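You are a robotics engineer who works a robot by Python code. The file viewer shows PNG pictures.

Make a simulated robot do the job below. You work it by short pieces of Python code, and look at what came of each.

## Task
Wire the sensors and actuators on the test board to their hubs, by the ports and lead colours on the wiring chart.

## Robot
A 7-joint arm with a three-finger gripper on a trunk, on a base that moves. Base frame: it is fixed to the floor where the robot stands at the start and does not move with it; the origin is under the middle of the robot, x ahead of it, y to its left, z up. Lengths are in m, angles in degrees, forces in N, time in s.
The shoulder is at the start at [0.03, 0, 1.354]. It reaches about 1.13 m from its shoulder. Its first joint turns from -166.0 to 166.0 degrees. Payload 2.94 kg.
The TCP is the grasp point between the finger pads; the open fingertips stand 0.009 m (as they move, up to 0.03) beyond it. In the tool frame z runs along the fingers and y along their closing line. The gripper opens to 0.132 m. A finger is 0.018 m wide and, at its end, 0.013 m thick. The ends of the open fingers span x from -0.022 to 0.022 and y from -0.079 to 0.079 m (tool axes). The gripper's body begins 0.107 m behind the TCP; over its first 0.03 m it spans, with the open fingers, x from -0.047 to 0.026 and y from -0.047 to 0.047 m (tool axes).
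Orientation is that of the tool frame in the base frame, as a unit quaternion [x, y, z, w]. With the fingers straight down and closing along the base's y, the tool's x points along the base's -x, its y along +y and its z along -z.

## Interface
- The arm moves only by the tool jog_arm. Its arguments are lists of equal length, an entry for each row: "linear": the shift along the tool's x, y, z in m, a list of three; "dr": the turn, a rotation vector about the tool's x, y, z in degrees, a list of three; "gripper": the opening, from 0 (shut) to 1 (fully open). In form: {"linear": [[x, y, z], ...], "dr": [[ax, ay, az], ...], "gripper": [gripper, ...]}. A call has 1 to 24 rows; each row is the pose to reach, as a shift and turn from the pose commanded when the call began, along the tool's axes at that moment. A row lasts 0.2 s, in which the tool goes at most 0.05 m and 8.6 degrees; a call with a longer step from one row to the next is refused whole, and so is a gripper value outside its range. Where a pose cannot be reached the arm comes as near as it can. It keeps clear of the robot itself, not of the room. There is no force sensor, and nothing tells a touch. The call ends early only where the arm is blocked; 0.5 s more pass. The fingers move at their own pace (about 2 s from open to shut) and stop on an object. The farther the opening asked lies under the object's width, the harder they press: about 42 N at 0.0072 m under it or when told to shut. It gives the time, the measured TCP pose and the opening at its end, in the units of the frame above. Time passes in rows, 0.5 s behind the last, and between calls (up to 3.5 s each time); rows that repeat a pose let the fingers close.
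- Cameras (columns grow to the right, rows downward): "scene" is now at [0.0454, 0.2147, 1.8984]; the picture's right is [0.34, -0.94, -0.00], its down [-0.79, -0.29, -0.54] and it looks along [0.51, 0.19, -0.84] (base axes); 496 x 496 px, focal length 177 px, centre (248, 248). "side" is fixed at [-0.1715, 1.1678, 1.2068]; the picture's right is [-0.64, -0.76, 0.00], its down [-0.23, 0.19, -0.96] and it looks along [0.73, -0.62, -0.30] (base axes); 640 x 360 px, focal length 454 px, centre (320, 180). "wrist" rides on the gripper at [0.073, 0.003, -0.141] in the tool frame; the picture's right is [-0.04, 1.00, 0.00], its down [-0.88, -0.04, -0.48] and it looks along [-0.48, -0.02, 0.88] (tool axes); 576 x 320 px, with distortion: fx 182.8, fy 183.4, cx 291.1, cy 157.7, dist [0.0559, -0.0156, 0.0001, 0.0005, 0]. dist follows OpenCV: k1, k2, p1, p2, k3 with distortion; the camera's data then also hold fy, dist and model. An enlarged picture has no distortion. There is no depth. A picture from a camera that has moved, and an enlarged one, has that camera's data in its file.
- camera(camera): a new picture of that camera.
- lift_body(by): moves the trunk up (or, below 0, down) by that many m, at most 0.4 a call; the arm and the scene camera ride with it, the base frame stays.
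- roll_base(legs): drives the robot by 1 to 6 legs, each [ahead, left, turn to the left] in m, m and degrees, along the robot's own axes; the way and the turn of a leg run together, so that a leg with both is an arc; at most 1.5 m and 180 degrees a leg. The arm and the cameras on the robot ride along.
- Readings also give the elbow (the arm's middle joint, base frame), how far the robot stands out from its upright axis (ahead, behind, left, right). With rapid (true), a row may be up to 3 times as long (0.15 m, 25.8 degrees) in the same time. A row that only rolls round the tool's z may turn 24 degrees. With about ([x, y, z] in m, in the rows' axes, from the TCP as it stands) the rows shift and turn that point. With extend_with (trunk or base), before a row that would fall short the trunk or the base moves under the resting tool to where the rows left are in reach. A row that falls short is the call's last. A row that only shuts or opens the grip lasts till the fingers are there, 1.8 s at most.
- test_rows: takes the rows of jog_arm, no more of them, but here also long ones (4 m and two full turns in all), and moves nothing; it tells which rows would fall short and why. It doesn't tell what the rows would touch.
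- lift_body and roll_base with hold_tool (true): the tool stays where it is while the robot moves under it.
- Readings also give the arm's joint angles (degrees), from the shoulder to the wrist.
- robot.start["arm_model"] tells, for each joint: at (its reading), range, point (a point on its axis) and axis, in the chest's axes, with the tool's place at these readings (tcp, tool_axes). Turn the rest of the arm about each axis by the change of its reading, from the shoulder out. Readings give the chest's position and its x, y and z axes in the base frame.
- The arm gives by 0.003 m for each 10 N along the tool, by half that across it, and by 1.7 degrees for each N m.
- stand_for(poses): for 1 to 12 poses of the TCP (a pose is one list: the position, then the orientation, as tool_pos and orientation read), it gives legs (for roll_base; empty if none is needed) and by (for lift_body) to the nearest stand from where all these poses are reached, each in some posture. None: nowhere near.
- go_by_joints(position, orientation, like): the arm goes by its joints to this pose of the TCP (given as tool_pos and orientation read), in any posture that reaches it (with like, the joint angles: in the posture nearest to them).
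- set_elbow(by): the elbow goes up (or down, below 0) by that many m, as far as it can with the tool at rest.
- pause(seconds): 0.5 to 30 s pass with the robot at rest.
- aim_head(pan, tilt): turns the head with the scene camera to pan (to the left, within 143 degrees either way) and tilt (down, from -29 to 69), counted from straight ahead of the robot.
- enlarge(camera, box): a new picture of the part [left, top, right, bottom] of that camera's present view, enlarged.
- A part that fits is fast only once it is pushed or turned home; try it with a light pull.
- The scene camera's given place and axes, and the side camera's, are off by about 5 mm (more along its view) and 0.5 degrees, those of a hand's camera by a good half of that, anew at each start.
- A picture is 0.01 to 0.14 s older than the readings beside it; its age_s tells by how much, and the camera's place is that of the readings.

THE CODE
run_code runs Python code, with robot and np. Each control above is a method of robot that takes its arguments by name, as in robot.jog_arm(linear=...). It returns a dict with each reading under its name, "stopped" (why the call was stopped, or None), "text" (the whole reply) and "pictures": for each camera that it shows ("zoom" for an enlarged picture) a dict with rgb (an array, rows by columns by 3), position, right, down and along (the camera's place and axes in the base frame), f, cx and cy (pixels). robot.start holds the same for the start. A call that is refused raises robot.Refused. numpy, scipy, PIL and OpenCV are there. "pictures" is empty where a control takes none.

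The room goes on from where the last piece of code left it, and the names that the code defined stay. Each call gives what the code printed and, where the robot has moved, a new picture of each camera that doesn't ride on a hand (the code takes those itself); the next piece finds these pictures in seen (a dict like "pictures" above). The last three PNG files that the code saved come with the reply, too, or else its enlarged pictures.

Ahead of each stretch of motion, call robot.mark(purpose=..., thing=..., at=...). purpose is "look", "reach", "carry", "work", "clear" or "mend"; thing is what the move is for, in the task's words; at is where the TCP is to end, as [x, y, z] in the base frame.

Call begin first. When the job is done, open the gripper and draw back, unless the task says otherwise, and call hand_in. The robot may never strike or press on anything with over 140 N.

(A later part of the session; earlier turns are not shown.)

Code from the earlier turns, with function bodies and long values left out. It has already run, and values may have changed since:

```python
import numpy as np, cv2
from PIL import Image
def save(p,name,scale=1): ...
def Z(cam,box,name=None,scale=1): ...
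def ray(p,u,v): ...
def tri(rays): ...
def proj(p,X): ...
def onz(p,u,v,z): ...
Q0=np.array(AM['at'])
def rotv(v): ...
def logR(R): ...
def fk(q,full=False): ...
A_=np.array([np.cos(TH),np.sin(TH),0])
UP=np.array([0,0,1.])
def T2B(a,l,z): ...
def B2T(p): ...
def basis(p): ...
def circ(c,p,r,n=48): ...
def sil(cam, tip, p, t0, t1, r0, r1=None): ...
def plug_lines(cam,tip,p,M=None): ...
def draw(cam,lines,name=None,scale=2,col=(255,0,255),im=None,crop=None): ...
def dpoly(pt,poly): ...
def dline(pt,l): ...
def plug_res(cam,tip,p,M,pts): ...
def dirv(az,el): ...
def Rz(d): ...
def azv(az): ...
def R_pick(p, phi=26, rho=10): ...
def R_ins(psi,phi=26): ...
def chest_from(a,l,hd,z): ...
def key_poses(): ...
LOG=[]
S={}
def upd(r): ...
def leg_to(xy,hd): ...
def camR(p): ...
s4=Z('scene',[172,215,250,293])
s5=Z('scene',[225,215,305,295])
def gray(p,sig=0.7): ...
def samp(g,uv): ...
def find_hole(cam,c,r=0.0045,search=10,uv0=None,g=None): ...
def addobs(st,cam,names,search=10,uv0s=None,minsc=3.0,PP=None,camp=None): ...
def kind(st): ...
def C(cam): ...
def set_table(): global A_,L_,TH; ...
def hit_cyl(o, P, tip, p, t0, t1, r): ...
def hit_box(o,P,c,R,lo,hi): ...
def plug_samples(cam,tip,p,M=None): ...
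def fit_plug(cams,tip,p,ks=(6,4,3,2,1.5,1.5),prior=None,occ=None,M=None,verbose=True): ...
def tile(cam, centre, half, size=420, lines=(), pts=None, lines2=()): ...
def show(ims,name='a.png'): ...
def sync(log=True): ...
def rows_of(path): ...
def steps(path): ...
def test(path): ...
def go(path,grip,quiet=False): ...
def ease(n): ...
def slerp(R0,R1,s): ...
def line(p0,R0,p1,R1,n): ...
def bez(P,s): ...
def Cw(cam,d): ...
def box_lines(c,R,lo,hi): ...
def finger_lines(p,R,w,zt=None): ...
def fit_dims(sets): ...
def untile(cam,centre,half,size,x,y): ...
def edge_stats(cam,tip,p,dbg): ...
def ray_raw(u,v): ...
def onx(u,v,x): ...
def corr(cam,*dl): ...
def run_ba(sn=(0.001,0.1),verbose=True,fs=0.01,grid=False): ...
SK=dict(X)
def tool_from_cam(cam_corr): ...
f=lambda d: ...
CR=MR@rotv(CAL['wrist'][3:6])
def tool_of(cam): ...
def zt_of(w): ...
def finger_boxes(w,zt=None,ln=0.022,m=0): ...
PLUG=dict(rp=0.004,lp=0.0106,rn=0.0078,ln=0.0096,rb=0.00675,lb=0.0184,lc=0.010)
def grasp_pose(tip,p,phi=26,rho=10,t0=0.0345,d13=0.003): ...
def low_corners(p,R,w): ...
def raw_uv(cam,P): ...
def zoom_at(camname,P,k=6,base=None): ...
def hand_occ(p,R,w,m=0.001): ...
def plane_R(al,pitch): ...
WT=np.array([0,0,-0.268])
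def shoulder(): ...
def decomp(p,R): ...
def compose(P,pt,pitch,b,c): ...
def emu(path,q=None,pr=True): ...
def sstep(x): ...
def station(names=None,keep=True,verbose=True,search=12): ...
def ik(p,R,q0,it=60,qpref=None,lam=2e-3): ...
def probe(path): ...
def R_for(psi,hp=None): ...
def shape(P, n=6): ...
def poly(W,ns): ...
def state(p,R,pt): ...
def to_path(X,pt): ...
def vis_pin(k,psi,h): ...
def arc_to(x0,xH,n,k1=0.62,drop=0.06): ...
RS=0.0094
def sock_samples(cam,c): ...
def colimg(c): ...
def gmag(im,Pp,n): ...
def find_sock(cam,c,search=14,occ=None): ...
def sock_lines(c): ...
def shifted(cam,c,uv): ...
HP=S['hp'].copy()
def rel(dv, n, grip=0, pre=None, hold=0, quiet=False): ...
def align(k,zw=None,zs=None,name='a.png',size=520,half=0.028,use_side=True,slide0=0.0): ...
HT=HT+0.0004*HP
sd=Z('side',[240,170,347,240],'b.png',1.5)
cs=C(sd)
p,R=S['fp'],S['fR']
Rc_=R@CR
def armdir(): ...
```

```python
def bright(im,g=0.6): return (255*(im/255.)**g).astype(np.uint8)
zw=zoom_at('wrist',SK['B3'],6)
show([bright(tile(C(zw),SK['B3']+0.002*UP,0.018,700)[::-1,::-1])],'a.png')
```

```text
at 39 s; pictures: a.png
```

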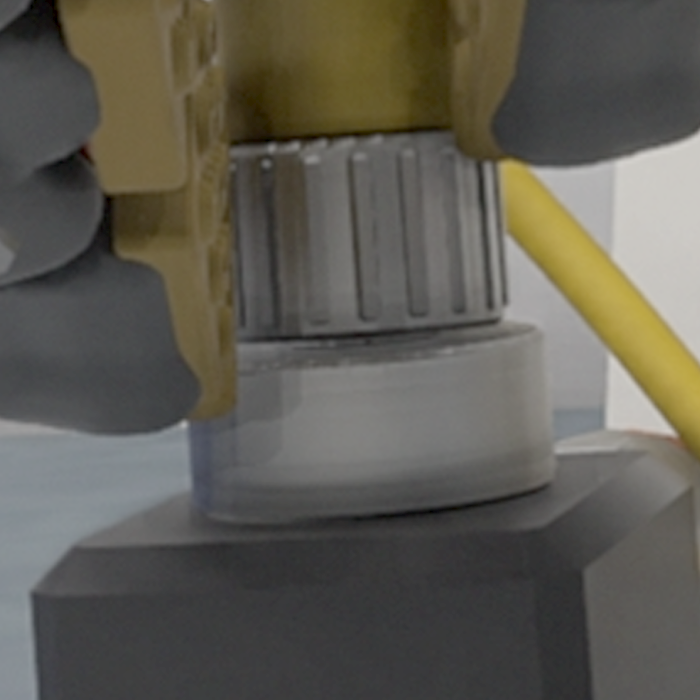

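```python
robot.mark(purpose='work',thing='plug into B3',at=(S['cp']-0.004*UP).tolist())
rel(-0.004*UP-0.0012*armdir(),3)
zw2=zoom_at('wrist',SK['B3'],6)
def seat_view(z,size=600,half=0.018,t=0.009):
    c=C(z);p,R=tool_of(c);return bright(tile(c,p+R@(HT-t*HP),half,size)[::-1,::-1])
show([seat_view(zw),seat_view(zw2)],'a.png')
```

```text
t 39.2 w 0.0127 q [-11.5  52.2  49.   58.1  19.6 -47.5  -4.9] tcp [0.6948 0.7008 0.9296] err mm [ 4.1 -1.  16.4] deg [ 0.81 -2.21  0.17]
at 39 s; pictures: scene, side, a.png
```

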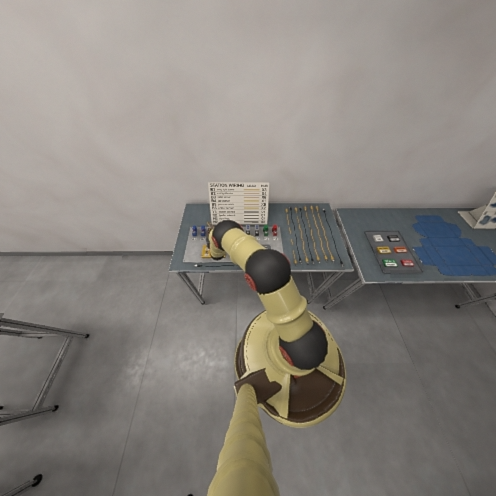

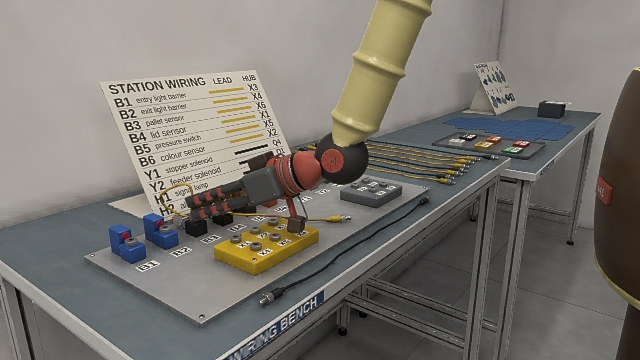

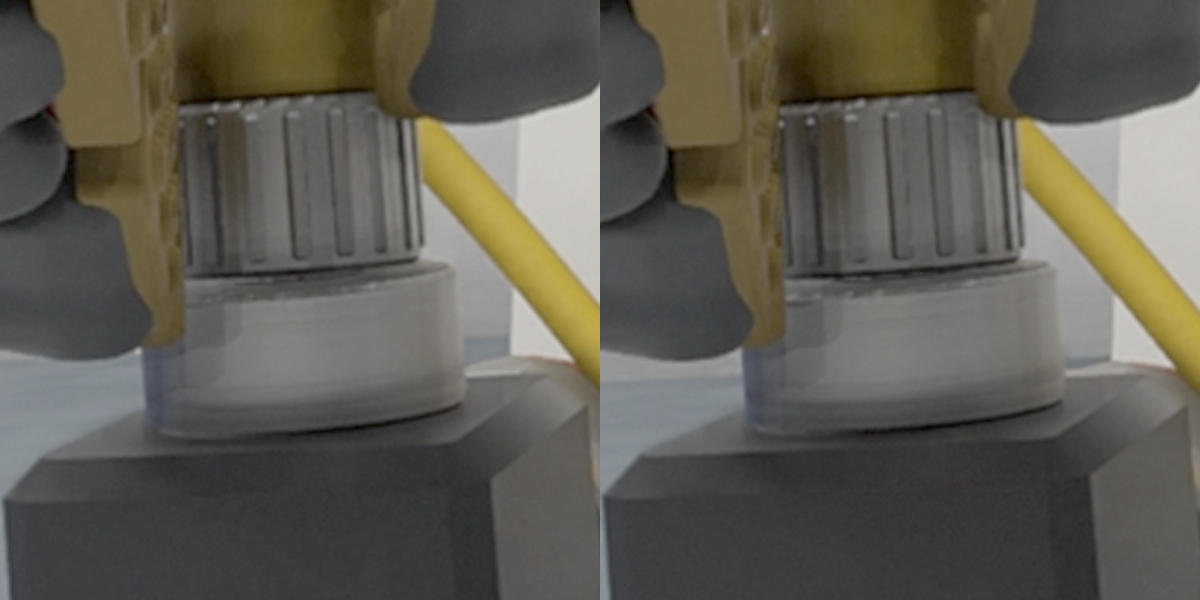

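```python
robot.mark(purpose='work',thing='light pull on the plug in B3',at=(S['cp']+0.02*UP).tolist())
rel(0.020*UP+0.0062*armdir(),5)
zw3=zoom_at('wrist',SK['B3'],6)
show([seat_view(zw2),seat_view(zw3)],'a.png')
```

```text
t 40.4 w 0.0127 q [-11.5  50.2  48.9  59.9  20.2 -44.9  -5.6] tcp [0.6956 0.7016 0.9332] err mm [-0.2 -3.6 -0. ] deg [-0.09  0.08  0.04]
at 40 s; pictures: scene, side, a.png
```

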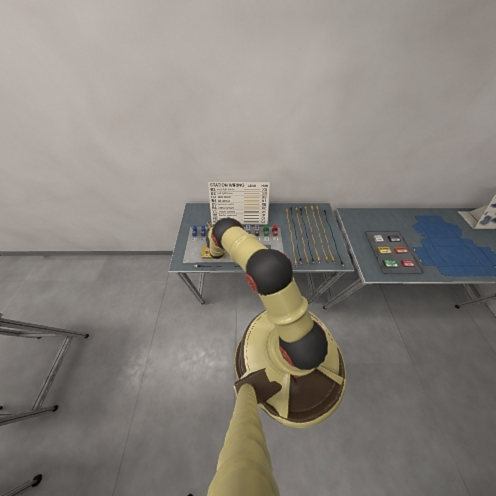

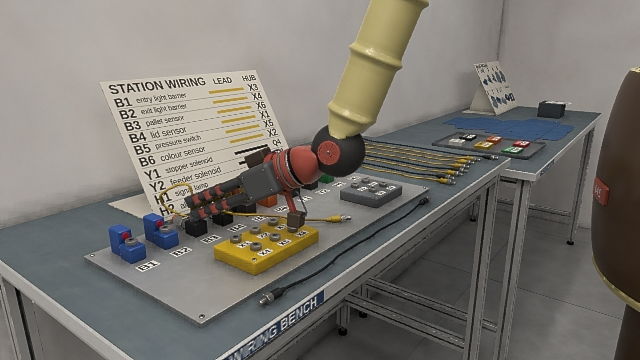

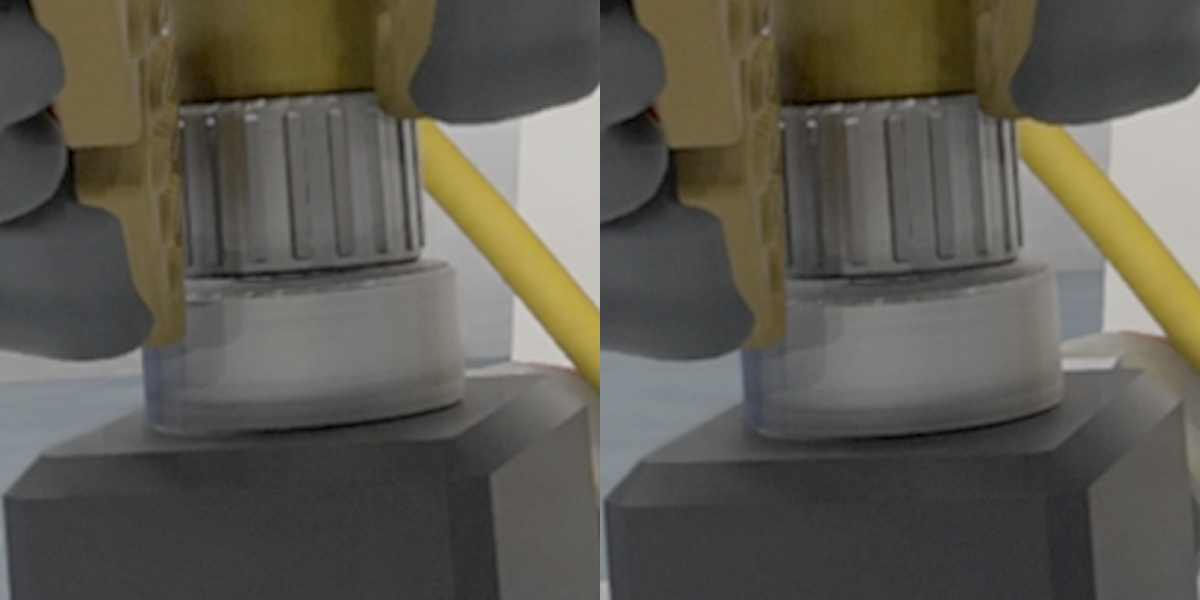

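```python
rel(0.005*UP+0.0012*armdir(),2)
zw4=zoom_at('wrist',SK['B3'],6)
show([seat_view(zw3,450),seat_view(zw4,450)],'a.png')
sf=Z('side',[280,185,387,245],'b.png',1.5)
```

```text
t 42.0 w 0.0127 q [-11.4  49.7  48.8  60.1  19.9 -44.8  -5.5] tcp [0.6966 0.7029 0.9394] err mm [-0.3 -2.9  1.1] deg [ 0.15 -0.26  0.15]
at 42 s; pictures: scene, side, a.png, b.png
```

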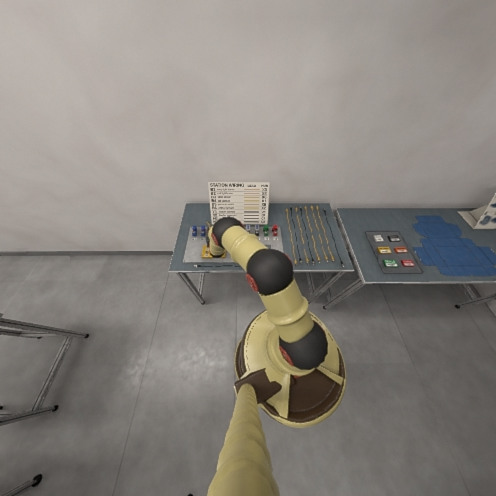

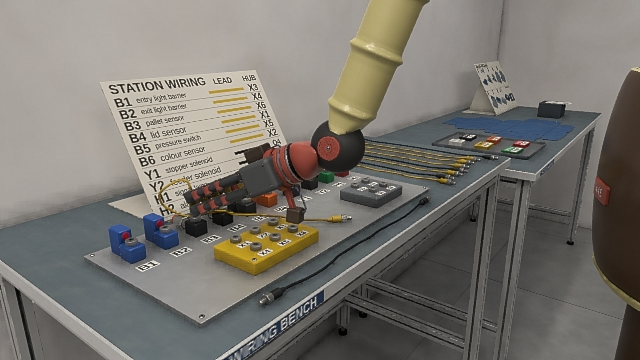

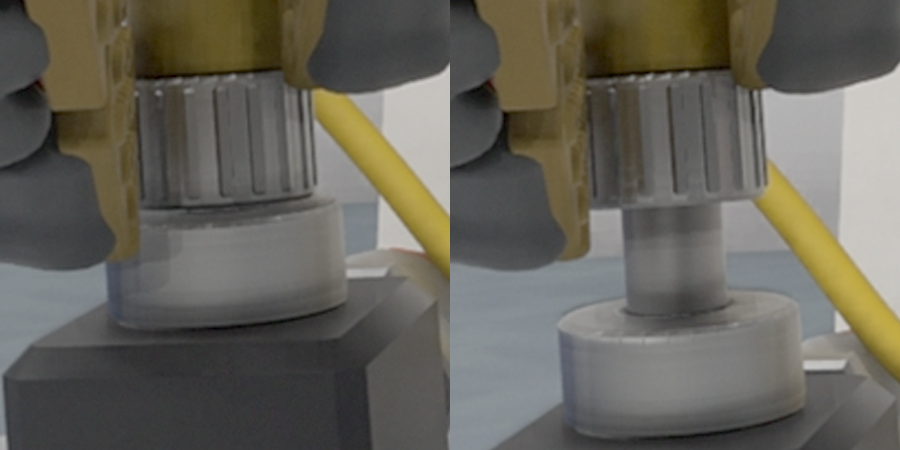

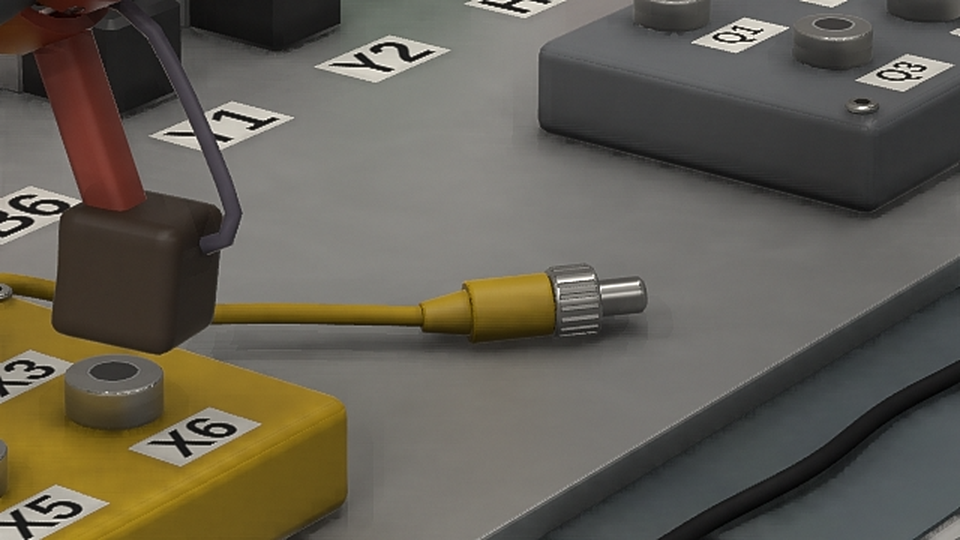

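```python
ref=LOG[-1];pr_,Rr_=fk(ref['q'])
def q_cmd(L,ref):
    pr_,Rr_=fk(ref['q']);p=pr_+S['Rc'].T@(L['cp']-ref['cp']);q=ref['q'].copy()
    for i in range(20):
        pp,RR,ps,as_=fk(q,True);e=np.r_[p-pp,logR(Rr_@RR.T)];J=np.vstack([np.cross(as_,pp-ps).T,as_.T]);J[:,2]=0;q+=np.degrees(np.linalg.pinv(J)@e)
    return q
for L in LOG[-9:]:
    q=q_cmd(L,ref);print(L['t'],'defl',(L['q']-q).round(2),'cam-cmd',(B2T(L['tp']-L['cp'])*1e3).round(1),'read-cmd',(B2T(L['p']-L['cp'])*1e3).round(1))
pp,RR,ps,as_=fk(ref['q'],True);tipc=pp+RR@HT;J=np.cross(as_,tipc-ps)
print('torque per N up',(J@(S['Rc'].T@UP)).round(2),'per N fwd',(J@(S['Rc'].T@armdir())).round(2))
pp,RR,ps,as_=fk(Q0,True);print(np.cross(as_,pp-ps).round(2))
```

```text
32.5 defl [-0.13 -0.44  0.6  -0.43  0.34  0.28 -0.2 ] cam-cmd [-0.7 -1.6  0.6] read-cmd [-0.3 -0.4  1.5]
33.5 defl [-0.06 -0.6   0.5  -0.06  0.26  0.14 -0.15] cam-cmd [-0.5 -3.4  1.4] read-cmd [-1.4 -1.8  0.4]
34.2 defl [-0.14 -0.48  0.4  -0.08  0.41  0.25 -0.2 ] cam-cmd [-1.3 -2.1  1.4] read-cmd [-0.8  0.3 -0.4]
36.4 defl [ 0.   -0.62  0.4   0.06  0.05 -0.07 -0.02] cam-cmd [-0.7 -1.3  4.8] read-cmd [-0.3 -0.4  3.6]
37.5 defl [ 0.   -0.55  0.   -0.02  0.22 -0.17 -0.22] cam-cmd [ 2.7 -1.4  9. ] read-cmd [ 1.4 -0.7  7.7]
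38.5 defl [-0.09 -0.56  0.2  -0.4   0.15 -0.82 -0.14] cam-cmd [ 3.8  0.7 13.7] read-cmd [ 2.9  1.7 12.4]
39.2 defl [-0.09 -0.43  0.2  -0.68  0.22 -1.18 -0.16] cam-cmd [ 4.1 -1.  16.4] read-cmd [ 3.6  2.4 16.1]
40.4 defl [-0.1  -0.1   0.1   0.1   0.4   0.18 -0.24] cam-cmd [-0.2 -3.6 -0. ] read-cmd [-0.6 -2.5 -3. ]
42.0 defl [0. 0. 0. 0. 0. 0. 0.] cam-cmd [-0.3 -2.9  1.1] read-cmd [-0.   0.2  0.1]
torque per N up [ 0.   -0.84 -0.67 -0.45 -0.03 -0.27 -0.  ] per N fwd [-0.07 -0.45 -0.6  -0.52 -0.07 -0.13  0.01]
[[-0.14 -0.49 -0.  ]
 [-0.17  0.05 -0.51]
 [-0.38  0.11 -0.48]
 [-0.53  0.15 -0.31]
 [ 0.05  0.17  0.  ]
 [-0.26  0.07 -0.  ]
 [ 0.    0.    0.  ]]
at 42 s; pictures: none, as the robot has not moved
```

```python
def sock_samples(cam,c):
    o=np.array(cam['position']);v=o-c;v/=np.linalg.norm(v);vp=v-v[2]*UP;vp/=np.linalg.norm(vp);w=np.cross(UP,vp);Ps=[];Ts=[];Gs=[]
    for l in sil(cam,c,UP,0.0015,0.007,RS):
        s_=np.linspace(0,1,10)[:,None];Ps.append(l[0]*(1-s_)+l[1]*s_);Ts.append(np.tile(UP,(10,1)));Gs+=[0]*10
    an=np.radians(np.linspace(-75,75,14))[:,None];rad=-vp*np.cos(an)+w*np.sin(an);tg=np.cross(UP,rad);nn=np.cross(tg,v);nn/=np.linalg.norm(nn,axis=1)[:,None];nn*=np.sign(nn[:,2:3]);ch=0.001
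    Ps.append(c+(RS-ch)*rad-ch*UP+ch*nn);Ts.append(tg);Gs+=[1]*14
    an=np.radians(np.linspace(0,360,17)[:-1])[:,None];rad=vp*np.cos(an)+w*np.sin(an);Ps.append(c+0.00445*rad);Ts.append(np.cross(UP,rad));Gs+=[2]*16
    an=np.radians(np.linspace(-65,65,16))[:,None];rad=vp*np.cos(an)+w*np.sin(an);Ps.append(c+(RS-0.0002)*rad-0.008*UP);Ts.append(np.cross(UP,rad));Gs+=[3]*16
    return np.vstack(Ps),np.vstack(Ts),np.array(Gs)
def depth(z=None,k=None,size=450,g0=None):
    # gap under the collar, from the wrist camera alone; the pin is in the hole
    cb=C(S['wpic']);p,R=tool_of(cb)
    z=z or zoom_at('wrist',p+R@(HT-0.009*HP),6);c=C(z);p,R=tool_of(c)
    t,pp,_=fit_plug([c],p+R@HT,R@HP,occ=lambda o,P:hand_occ(p,R,S['w'],0.0007)(o,P)|((P-(p+R@HT))@(R@HP)>-0.0118),ks=(4,2,1.5),prior=lambda t,q:np.r_[(R.T@(t-p)-HT)/0.0005,(R.T@q-HP)/0.01],verbose=False)
    nb=t-PLUG['lp']*pp;im=colimg(c);lat=np.cross(UP,c['along']);lat/=np.linalg.norm(lat)
    P,T,G=sock_samples(c,nb);v=(G==0)|(G==3);P,T=P[v],T[v];uv=proj(c,P);tt=proj(c,P+1e-4*T)-uv;tt/=np.linalg.norm(tt,axis=1)[:,None];n=np.c_[tt[:,1],-tt[:,0]]
    gs=np.arange(-0.0005,0.0125,0.0001);ls=np.arange(-0.0015,0.00151,0.0001)
    Q=P+gs[:,None,None,None]*(-UP)+ls[None,:,None,None]*lat;sc=np.sqrt(np.minimum(gmag(im,proj(c,Q),n),30)).mean(-1)
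    if g0 is not None: sc=sc*np.exp(-0.5*((gs-g0)/0.012)**2)[:,None]
    i,j=np.unravel_index(sc.argmax(),sc.shape);cs_=nb-gs[i]*UP+ls[j]*lat
    print('gap %.1f lat %.1f slip %s'%(gs[i]*1e3,ls[j]*1e3,((R.T@(t-p)-HT)*1e3).round(1)))
    S['gap']=gs[i];im=bright(tile(c,nb,0.018,size));im=draw(dict(c,**tile_cam(c,nb,0.018,size)),[circ(cs_-0.008*UP,UP,RS)[::1]],scale=1,im=im,col=(0,255,255))
    return im[::-1,::-1]
def tile_cam(cam,centre,half,size):
    uv=proj(cam,centre);h=half*cam['f']/((centre-cam['position'])@cam['along']);s=size/(2*h);return dict(f=cam['f']*s,cx=(cam['cx']-uv[0]+h)*s,cy=(cam['cy']-uv[1]+h)*s)
ims=[depth(zw2,size=320),depth(zw3,size=320),depth(zw4,size=320)]
robot.mark(purpose='mend',thing='plug into B3',at=(S['cp']-0.008*UP).tolist())
for i in range(3):
    rel(-0.003*UP,2);ims.append(depth(size=320))
Image.fromarray(np.vstack([np.hstack(ims[:3]),np.hstack(ims[3:])])).save('a.png')
```

```text
gap 0.4 lat 0.1 slip [-0.1  0.1 -0. ]
gap 0.3 lat 0.1 slip [0.1 0.1 0. ]
gap 9.1 lat 0.4 slip [-0.3  0.1 -0.1]
t 42.6 w 0.0127 q [-11.4  50.   48.8  59.8  19.9 -45.   -5.4] tcp [0.6963 0.7024 0.9371] err mm [-0.5 -3.5  1.9] deg [ 0.15 -0.32  0.09]
gap 6.9 lat 0.4 slip [-0.1  0.1 -0. ]
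t 43.6 w 0.0127 q [-11.3  50.3  48.7  59.5  19.8 -45.   -5.4] tcp [0.697  0.7019 0.9368] err mm [ 0.2 -4.   4.5] deg [ 0.2  -0.32  0.17]
gap 6.7 lat 0.5 slip [-0.4  0.2 -0.2]
t 44.5 w 0.0127 q [-11.4  50.9  48.6  59.1  19.9 -45.3  -5.5] tcp [0.6976 0.7016 0.9345] err mm [ 0.8 -4.2  5.2] deg [ 0.35 -0.7   0.19]
gap 5.5 lat 0.5 slip [-0.3  0.2 -0.1]
at 45 s; pictures: scene, side, a.png
```

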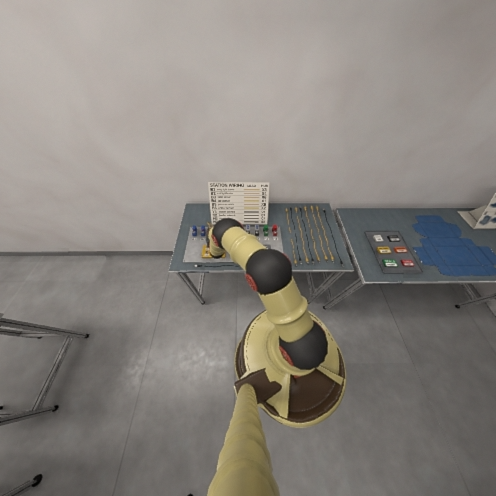

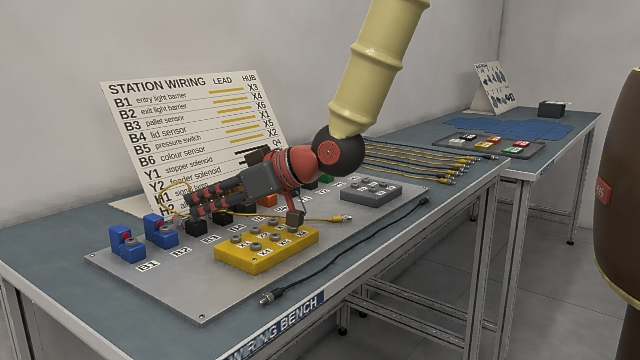

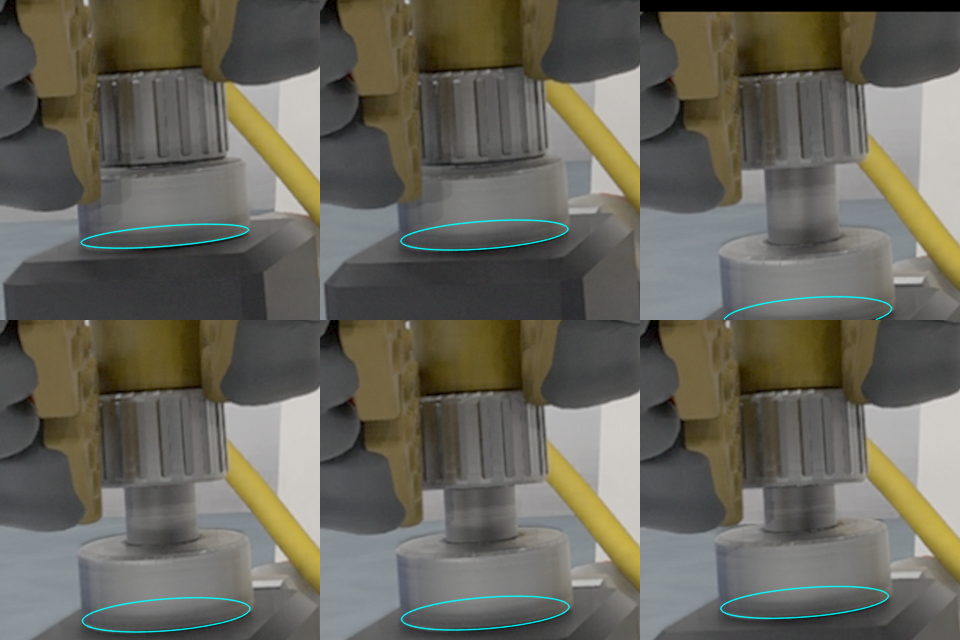

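```python
ims=[]
for i in range(5):
    rel(-0.003*UP-(0.0018 if i==0 else 0.0006)*armdir(),2);ims.append(depth(size=300));print('lag',round(S['gap']*1e3-(S['cp'][2]-0.9298)*1e3,1))
    if S['gap']<0.0009:break
show(ims)
```

```text
t 45.5 w 0.0127 q [-11.3  51.2  48.6  58.8  19.7 -45.8  -5.3] tcp [0.6971 0.7026 0.9339] err mm [ 1.8 -2.2  7.7] deg [ 0.51 -1.15  0.2 ]
gap 4.6 lat 0.6 slip [-0.2  0.2 -0.1]
lag 8.2
t 46.2 w 0.0127 q [-11.4  51.6  48.7  58.6  19.7 -46.1  -5.2] tcp [0.6975 0.7021 0.9307] err mm [ 2.7 -2.4  7.5] deg [ 0.54 -1.15  0.17]
gap 1.6 lat 0.5 slip [-0.3  0.2 -0.1]
lag 8.2
t 46.8 w 0.0127 q [-11.4  52.   48.6  58.3  19.8 -46.4  -5.2] tcp [0.6961 0.7023 0.9316] err mm [ 1.8 -1.9 11.4] deg [ 0.69 -1.58  0.13]
gap 1.6 lat 0.4 slip [-0.3  0.2 -0.1]
lag 11.2
t 47.4 w 0.0127 q [-11.5  52.4  48.5  57.9  19.8 -46.6  -5.3] tcp [0.6965 0.7037 0.9304] err mm [ 2.7 -0.1 13.2] deg [ 0.68 -1.84  0.17]
gap 1.5 lat 0.4 slip [-0.3  0.2 -0.1]
lag 14.1
t 48.1 w 0.0127 q [-11.5  52.8  48.5  57.6  19.8 -47.1  -5.2] tcp [0.6967 0.703  0.9302] err mm [ 3.4 -0.5 16. ] deg [ 0.85 -2.33  0.05]
gap 0.8 lat 0.3 slip [-0.2  0.2 -0.1]
lag 16.4
at 48 s; pictures: scene, side, a.png
```

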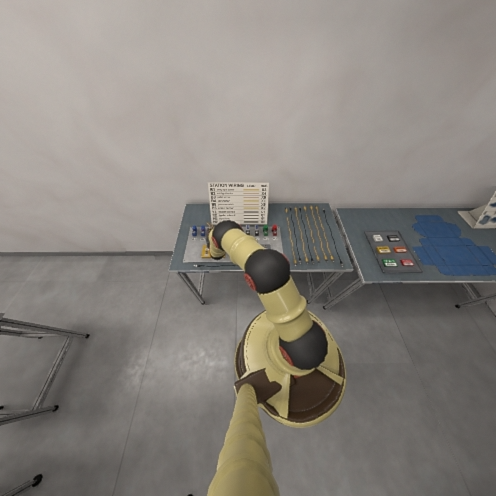

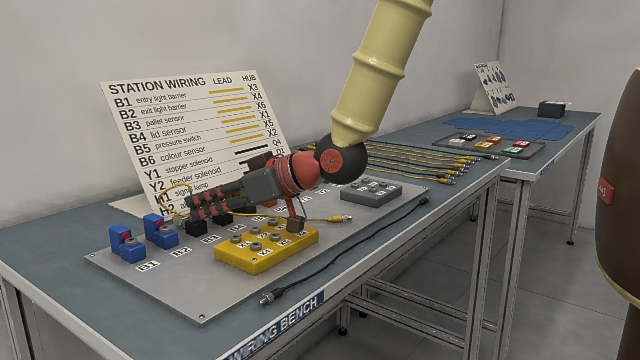

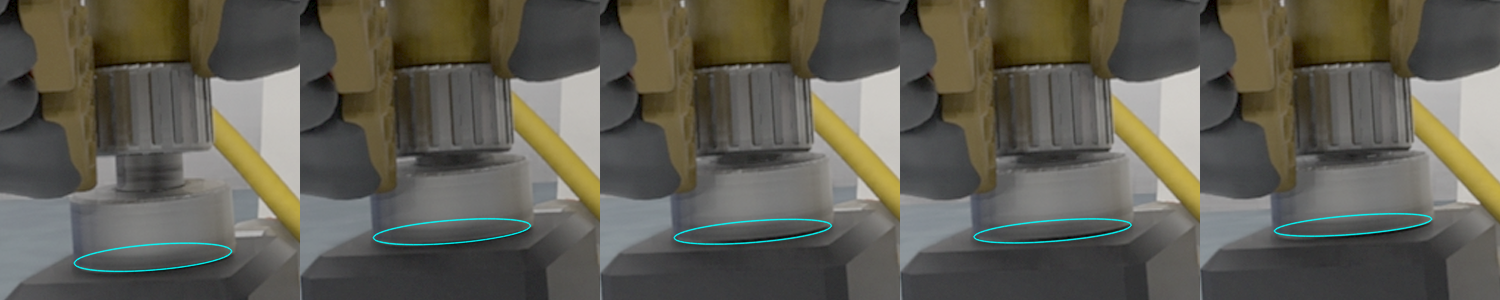

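```python
def about_tip(dv,rv,t=0.005):
    pt_=HT-t*HP;R=rotv(np.radians(rv))@S['cR'];return (S['cp']+S['cR']@pt_+dv-R@pt_,R)
rv=-T2B(0.85,-2.33,0)
p1_,R1_=about_tip(-0.003*armdir(),rv)
go(line(S['cp'],S['cR'],p1_,R1_,3),0)
show([depth(size=600)])
```

```text
t 49.1 w 0.0127 q [-11.4  51.7  48.   58.6  20.5 -44.2  -6.1] tcp [0.6967 0.7028 0.932 ] err mm [ 4.5  0.4 16.6] deg [ 0.76 -2.4   0.03]
gap 0.8 lat 0.4 slip [-0.3  0.3 -0.1]
at 49 s; pictures: scene, side, a.png
```

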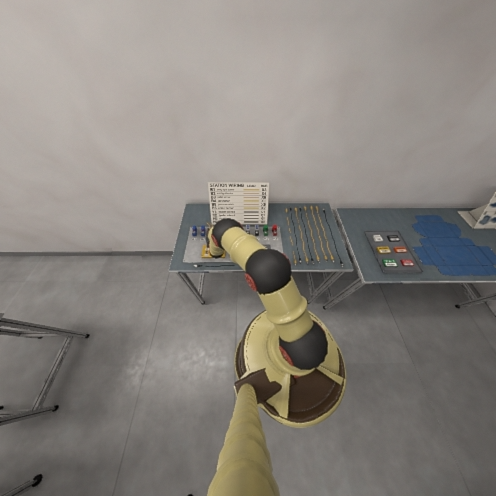

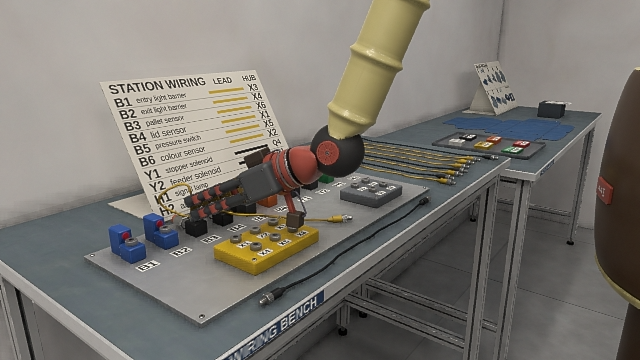

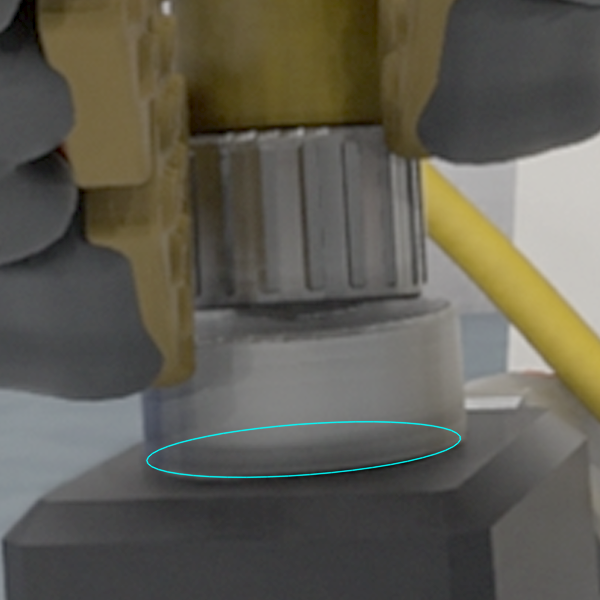

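```python
print(S['r']['text'])
print({k:(v if k!='rgb' else v.shape) for k,v in seen['scene'].items()})
s6=Z('scene',[172,215,250,293]);s7=Z('scene',[225,215,305,295])
for z,zo,ks in((s6,s4,['B1','B2','X4']),(s7,s5,['H2','H1','Q2','Q4'])):
    for k in ks:
        a=find_hole(C(z),SK[k],search=6);b=find_hole(C(zo),SK[k],search=6);print(k,(a[0]-b[0]).round(2),round(a[1],1),round(b[1],1))
save(s6,'a.png')
```

```text
clock: 49.1
tool_pos: [0.5306, 0.8358, 0.9298]
orientation: [-0.204, 0.819, 0.148, 0.515]
width: 0.0127
joint angles: [-11.4, 51.7, 48.0, 58.6, 20.5, -44.2, -6.1]
elbow: [0.1899, 0.5763, 1.4165]
joints allow a turn about the tool's z of: [180.0, -160.0]
trunk travel left (down, up): [-0.418, 0.122]
robot x, y, heading: [-0.109, 0.2861, 34.3]
stands out: [0.878, 0.288, 0.276, 0.27]
chest position: [-0.1089, 0.2825, 1.3535]
chest axes: [[0.8264, 0.5631, -0.0008], [-0.5631, 0.8264, -0.0012], [-0.0001, 0.0015, 1.0]]
head pan, tilt: [-21.9, 56.9]
{'position': array([-0.1702,  0.4392,  1.8985]), 'right': array([ 0.2135, -0.9769,  0.0014]), 'down': array([-0.8185, -0.1796, -0.5458]), 'along': array([ 0.5334,  0.1153, -0.8379]), 'f': 177.4, 'cx': 248.0, 'cy': 248.0, 'age_s': 0.023, 'rgb': (496, 496, 3)}
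B1 [ 0.83 -0.61] 7.5 7.6
B2 [ 0.87 -0.55] 7.5 7.6
X4 [ 0.45 -1.33] 7.7 7.9
H2 [-0.85 -0.67] 7.6 7.6
H1 [-0.39 -0.61] 7.6 7.5
Q2 [-0.66 -1.14] 7.8 7.8
Q4 [ 2.57 -8.87] 0.7 7.7
at 49 s; pictures: a.png
```

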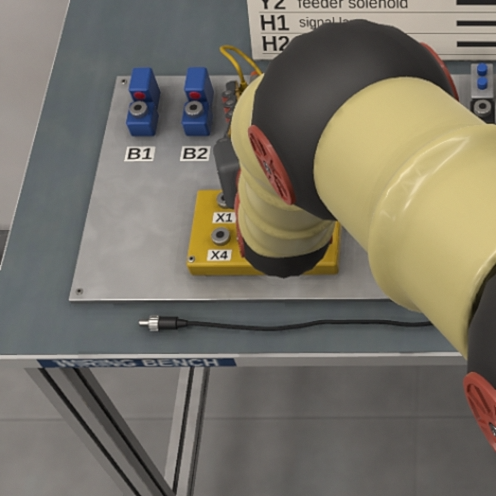

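```python
zs=zoom_at('side',SK['B3']+0.01*UP,6);cs=C(zs);c=SK['B3'];tipS=c-0.0102*UP
pl=plug_lines(cs,tipS,-UP)
a=bright(tile(cs,c+0.010*UP,0.024,720));b=draw(dict(cs,**tile_cam(cs,c+0.010*UP,0.024,720)),pl[2:8]+sil(cs,c,UP,0.001,0.008,RS),scale=1,im=a.copy())
show([a,b])
```

```text
at 49 s; pictures: a.png
```

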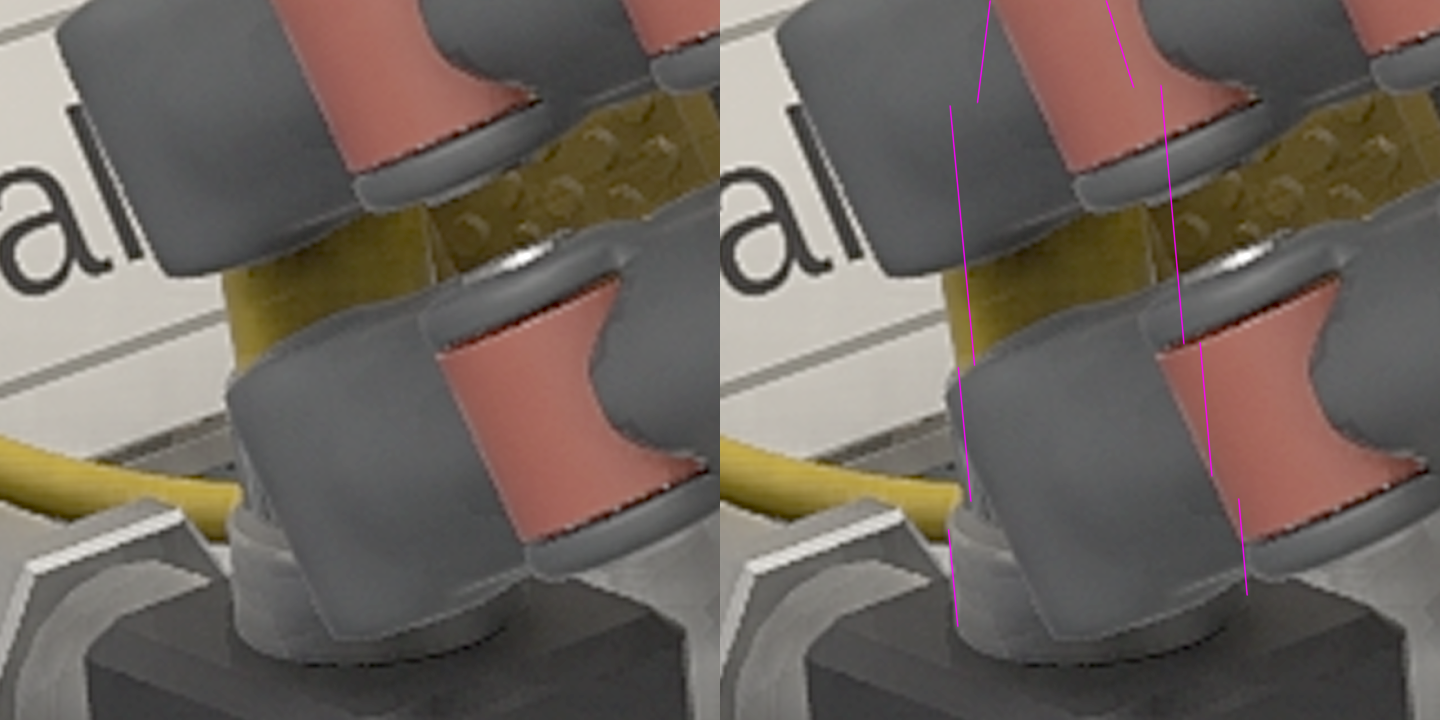

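```python
def gauge():
    z=np.array(S['r']['chest axes'][2]);d=armdir();rot=np.degrees(logR(S['tR']@S['cR'].T));e=S['tp']-S['cp'];lf=np.cross(UP,d)
    print('  gauge: rock %.1f mrad, nose-up %.2f deg, lag fwd %.1f left %.1f up %.1f'%(z@d*1e3,-rot@lf,e@d*1e3,e@lf*1e3,e[2]*1e3))
def side_view(k,size=450):
    zs=zoom_at('side',SK[k]+0.01*UP,6);cs=C(zs);c=SK[k];pl=plug_lines(cs,c-0.0105*UP,-UP)
    return draw(dict(cs,**tile_cam(cs,c+0.010*UP,0.02,size)),pl[2:6]+sil(cs,c,UP,0.001,0.008,RS),scale=1,im=bright(tile(cs,c+0.010*UP,0.02,size)))
gauge()
p1_,R1_=about_tip(-0.004*armdir(),-1.0*np.cross(UP,armdir()))
go(line(S['cp'],S['cR'],p1_,R1_,3),0);gauge()
show([depth(size=560),side_view('B3',560)])
```

```text
gauge: rock 1.0 mrad, nose-up 2.42 deg, lag fwd 4.0 left -2.1 up 16.6
t 49.9 w 0.0123 q [-11.5  51.7  48.5  58.7  20.2 -45.7  -5.5] tcp [0.6952 0.7019 0.9303] err mm [ 6.8  2.  15.3] deg [ 0.59 -2.37 -0.07]
  gauge: rock 2.2 mrad, nose-up 2.31 deg, lag fwd 6.8 left -2.0 up 15.3
gap 0.4 lat 0.4 slip [-0.4  0.4 -0.1]
at 50 s; pictures: scene, side, a.png
```

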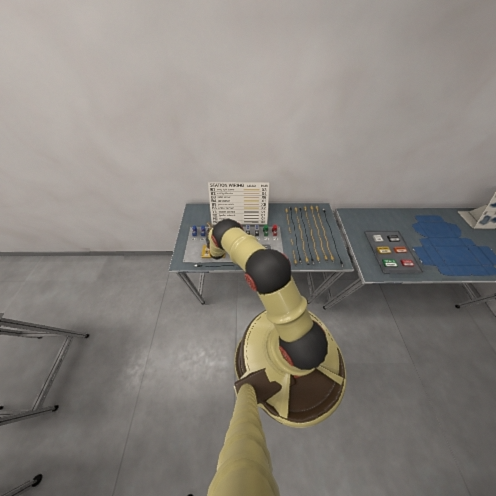

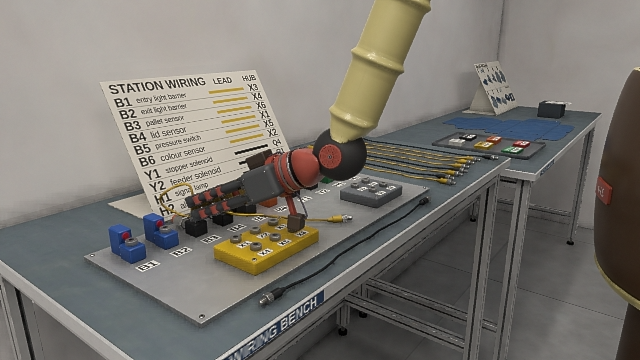

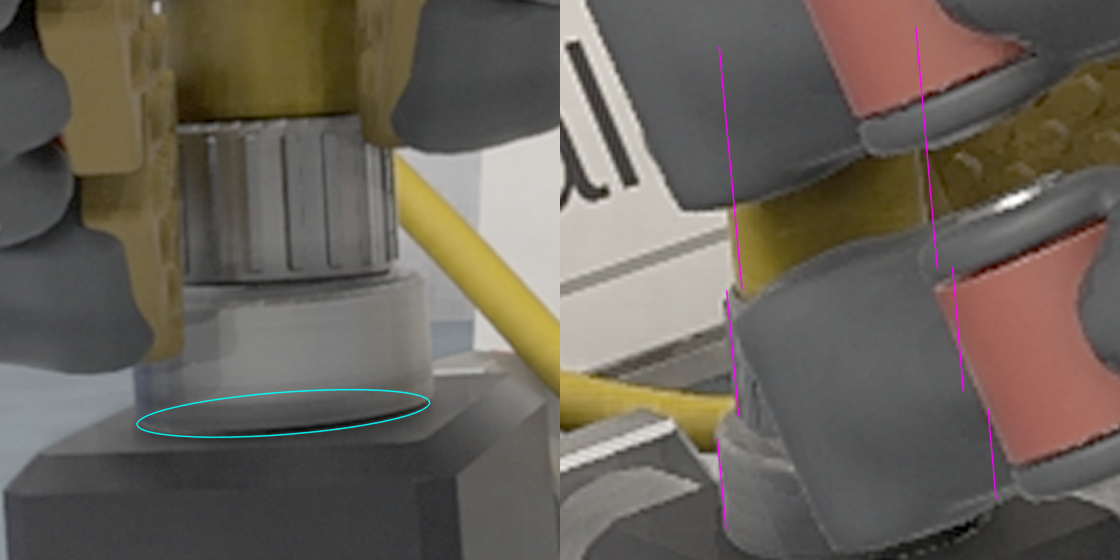

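```python
lf=np.cross(UP,armdir())
robot.mark(purpose='work',thing='light pull on the plug in B3',at=(S['cp']+0.017*UP).tolist())
p1_,R1_=about_tip(0.017*UP+0.0105*armdir(),-2.6*lf)
go(line(S['cp'],S['cR'],p1_,R1_,6),0);gauge()
show([depth(size=560),side_view('B3',560)])
```

```text
t 51.4 w 0.0123 q [-11.5  51.   49.1  59.1  19.9 -46.4  -4.6] tcp [0.6957 0.7016 0.9309] err mm [-0.1 -3.2  0.2] deg [-0.22 -0.04 -0.17]
  gauge: rock 5.2 mrad, nose-up -0.09 deg, lag fwd -1.8 left -2.6 up 0.2
gap -0.3 lat 0.4 slip [-0.4  0.4 -0.1]
at 51 s; pictures: scene, side, a.png
```

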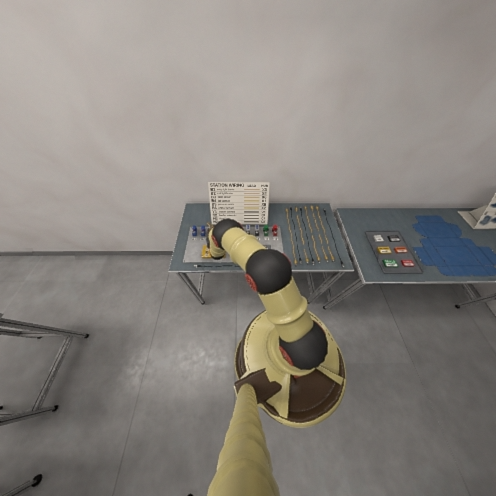

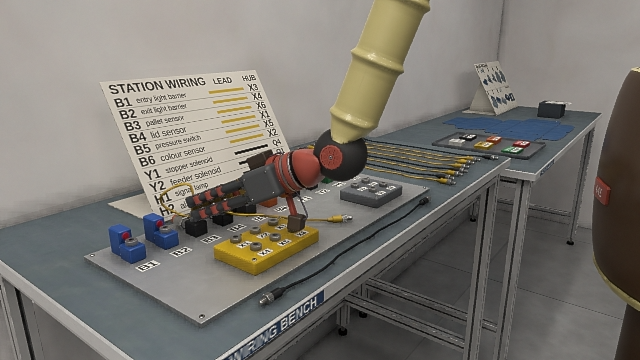

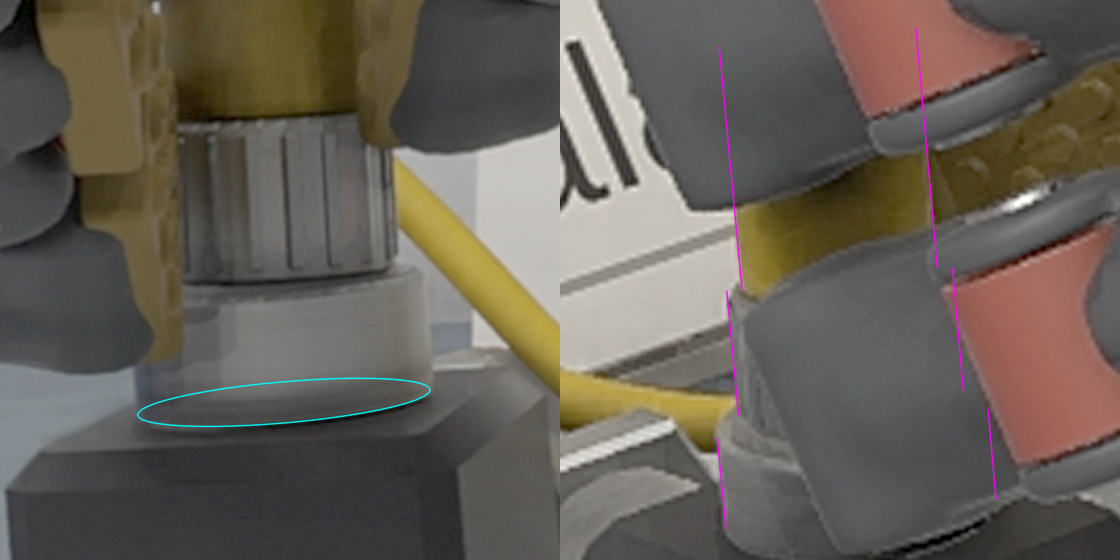

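```python
p1_,R1_=about_tip(0.003*UP+0.0015*armdir(),-0.3*lf)
go(line(S['cp'],S['cR'],p1_,R1_,2),0);gauge()
show([depth(size=560),side_view('B3',560)])
```

```text
t 52.0 w 0.0123 q [-11.5  50.7  49.1  59.4  19.8 -46.   -4.6] tcp [0.6962 0.701  0.9307] err mm [-0.7 -4.4 -2.9] deg [-0.47  0.5  -0.23]
  gauge: rock 5.9 mrad, nose-up -0.68 deg, lag fwd -3.0 left -3.3 up -2.9
gap -0.2 lat 0.4 slip [-0.4  0.3 -0.1]
at 52 s; pictures: scene, side, a.png
```

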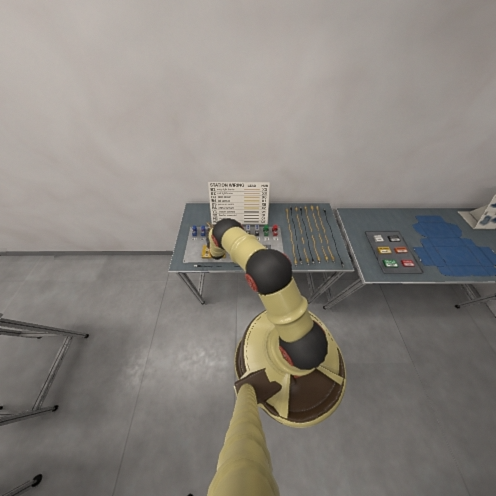

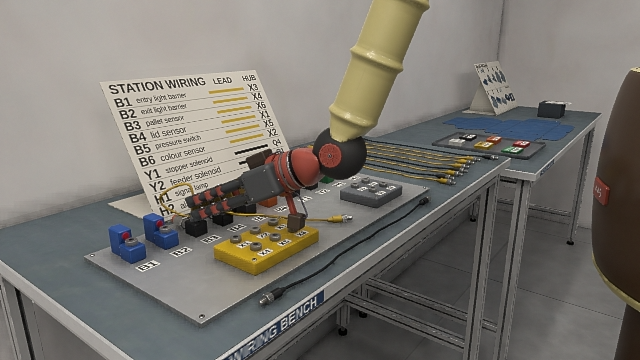

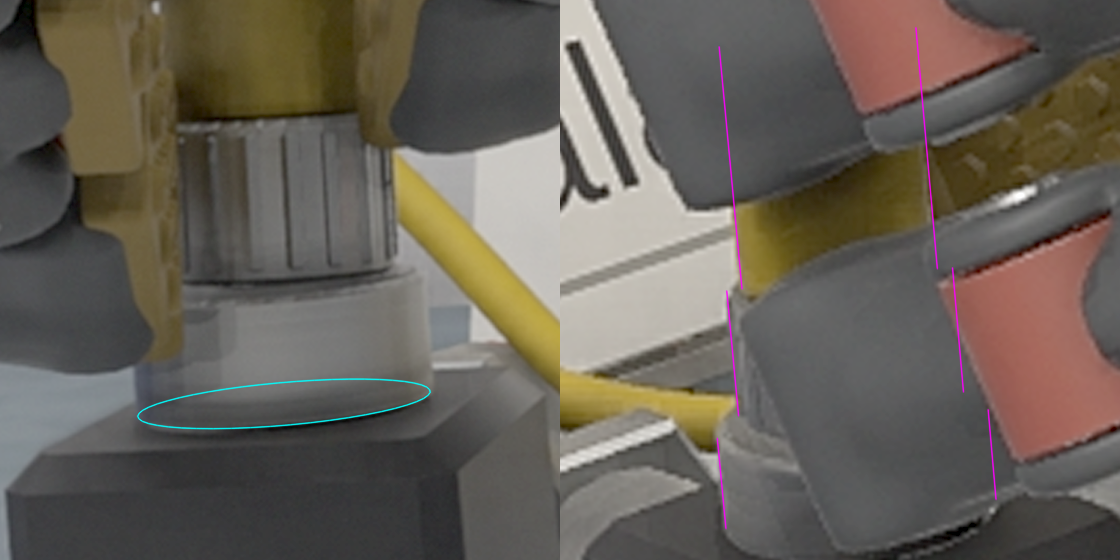

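```python
ZB=0.8653
sf=Z('side',[290,190,397,250],'a.png',1.5)
```

```text
at 52 s; pictures: a.png
```

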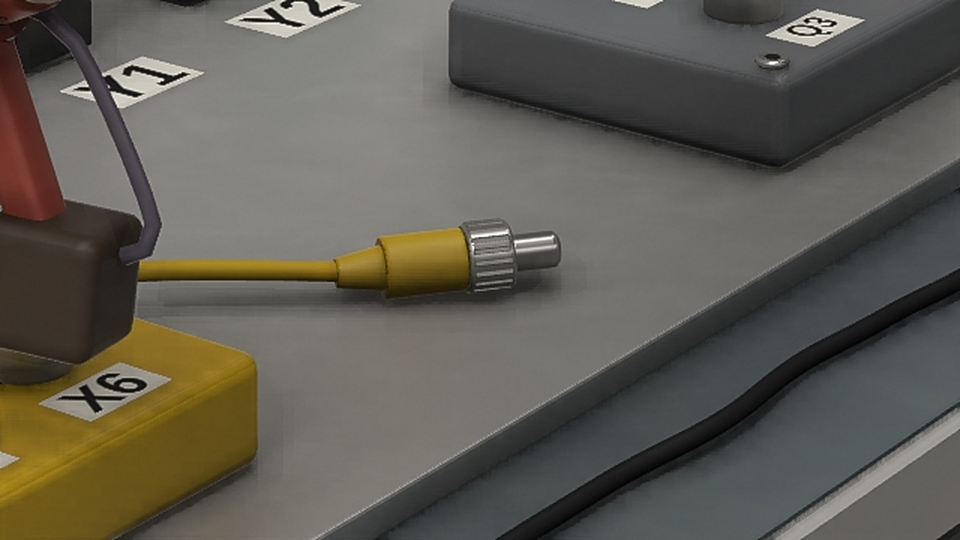

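```python
def lying(cam,tip_uv,tail_uv,zs,scale=1.5,fit=True):
    c=C(cam);z=zs+0.008;t=onz(c,tip_uv[0]/scale,tip_uv[1]/scale,z);b=onz(c,tail_uv[0]/scale,tail_uv[1]/scale,z-0.0007);p=(t-b)/np.linalg.norm(t-b)
    if fit: t,p,_=fit_plug([c],t,p,prior=lambda t,q:np.r_[(t[2]-0.015*q[2]-zs-0.0078)/0.0002,(q[2]-0.015)/0.01],verbose=False)
    q=B2T(p);print('lying tip',B2T(t).round(4),'az %.1f'%np.degrees(np.arctan2(q[1],q[0])),'len',np.linalg.norm(t-b).round(4));return t,p
tipF,pF=lying(sf,(560,248),(335,274),ZB)
gp,gR,tip_t,pt=grasp_pose(tipF,pF)
def hover_path(p0,R0,p1,R1,n,lift=0.06,back=0.05):
    # from an insertion pose to a pick pose, passing the straight wrist in the arm's plane
    e0=np.array(decomp(p0,R0));e1=np.array(decomp(p1,R1));ft=np.array([0,0,0.03]);P0=p0+R0@ft;P1=p1+R1@ft;out=[]
    top=max(P0[2],P1[2])+lift
    c1=P0-back*1.6*R0[:,2]+0.03*UP;c2=np.r_[(P0[:2]+P1[:2])/2-0.02*A_[:2],top+0.03];c3=np.r_[P1[:2],top]
    for s_ in ease(n):
        k=np.clip((s_-0.06)/0.9,0,1);pitch=e0[0]+(e1[0]-e0[0])*k
        b=e0[1]*(1-sstep((pitch-e0[0])/(50-e0[0])))+e1[1]*sstep((pitch-72)/max(e1[0]-72,5));c=e0[2]+(e1[2]-e0[2])*k
        out.append(compose(bez([P0,c1,c2,c3,P1],s_),ft,pitch,b,c))
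    out[-1]=(p1,R1);return out
pn,Rn=about_tip(-0.004*UP-0.002*armdir(),0.5*lf)
hov=gp+0.045*UP
print(decomp(pn,Rn),decomp(hov,gR))
pa=hover_path(pn,Rn,hov,gR,21)
path=[(pn,Rn),(pn,Rn)]+pa;print(steps(path),test(path),probe(path[1:]));o=emu(path);print(o[::3].round(0))
print(np.array([B2T(p+R@[0,0,.03]) for p,R in pa[::2]]).round(3))
```

```text
lying tip [0.5273 0.4924 0.8735] az -131.1 len 0.0495
(np.float64(25.238542127964262), np.float64(13.65489751448738), np.float64(9.388276293454416)) (np.float64(118.82667423184256), np.float64(4.12334783991536), np.float64(-28.359336682410568))
(np.float64(0.021467879079422502), np.float64(7.713072409584108)) every row is in reach ['every row is in reach', 'would fall short: row 24 (row 24: joint 5 at its end (1 is at the shoulder); short by 0.0 m and 22.0 degrees; no clear posture reaches the last pose from here; it does with the base 0.0 m ahead and -0.1 to the left; it does with the tool turned by [-2.0, -14.0, 6.0] degrees about the base axes; with extend_with the robot looks for a place from which the rows are in reach)']
max dq [ 2.  5.  2.  4.  7. 10.  5.] min [-11.  34.  18.  56.  -4. -50. -27.] max [ 0. 63. 35. 85. 18. 73. -1.] end [  0.  63.  18.  56.  -4.  72. -27.   0.] err 0.0
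[[-11.  59.  32.  72.  18. -49.  -3.   0.]
 [-11.  57.  33.  73.  18. -50.  -2.   0.]
 [-10.  47.  35.  80.  15. -40.  -6.   0.]
 [ -5.  36.  34.  85.  -0. -13.  -1.   0.]
 [ -3.  34.  31.  83.   0.  17. -11.   0.]
 [ -1.  42.  27.  73.  -3.  44. -17.   0.]
 [  0.  55.  21.  61.  -4.  65. -24.   0.]
 [  0.  62.  18.  56.  -4.  72. -27.   0.]]
[[0.72  0.712 0.919]
 [0.707 0.707 0.931]
 [0.685 0.694 0.949]
 [0.658 0.67  0.967]
 [0.63  0.636 0.979]
 [0.601 0.597 0.982]
 [0.576 0.56  0.974]
 [0.558 0.532 0.958]
 [0.548 0.517 0.939]
 [0.545 0.512 0.924]
 [0.544 0.512 0.918]]
at 52 s; pictures: scene, side
```

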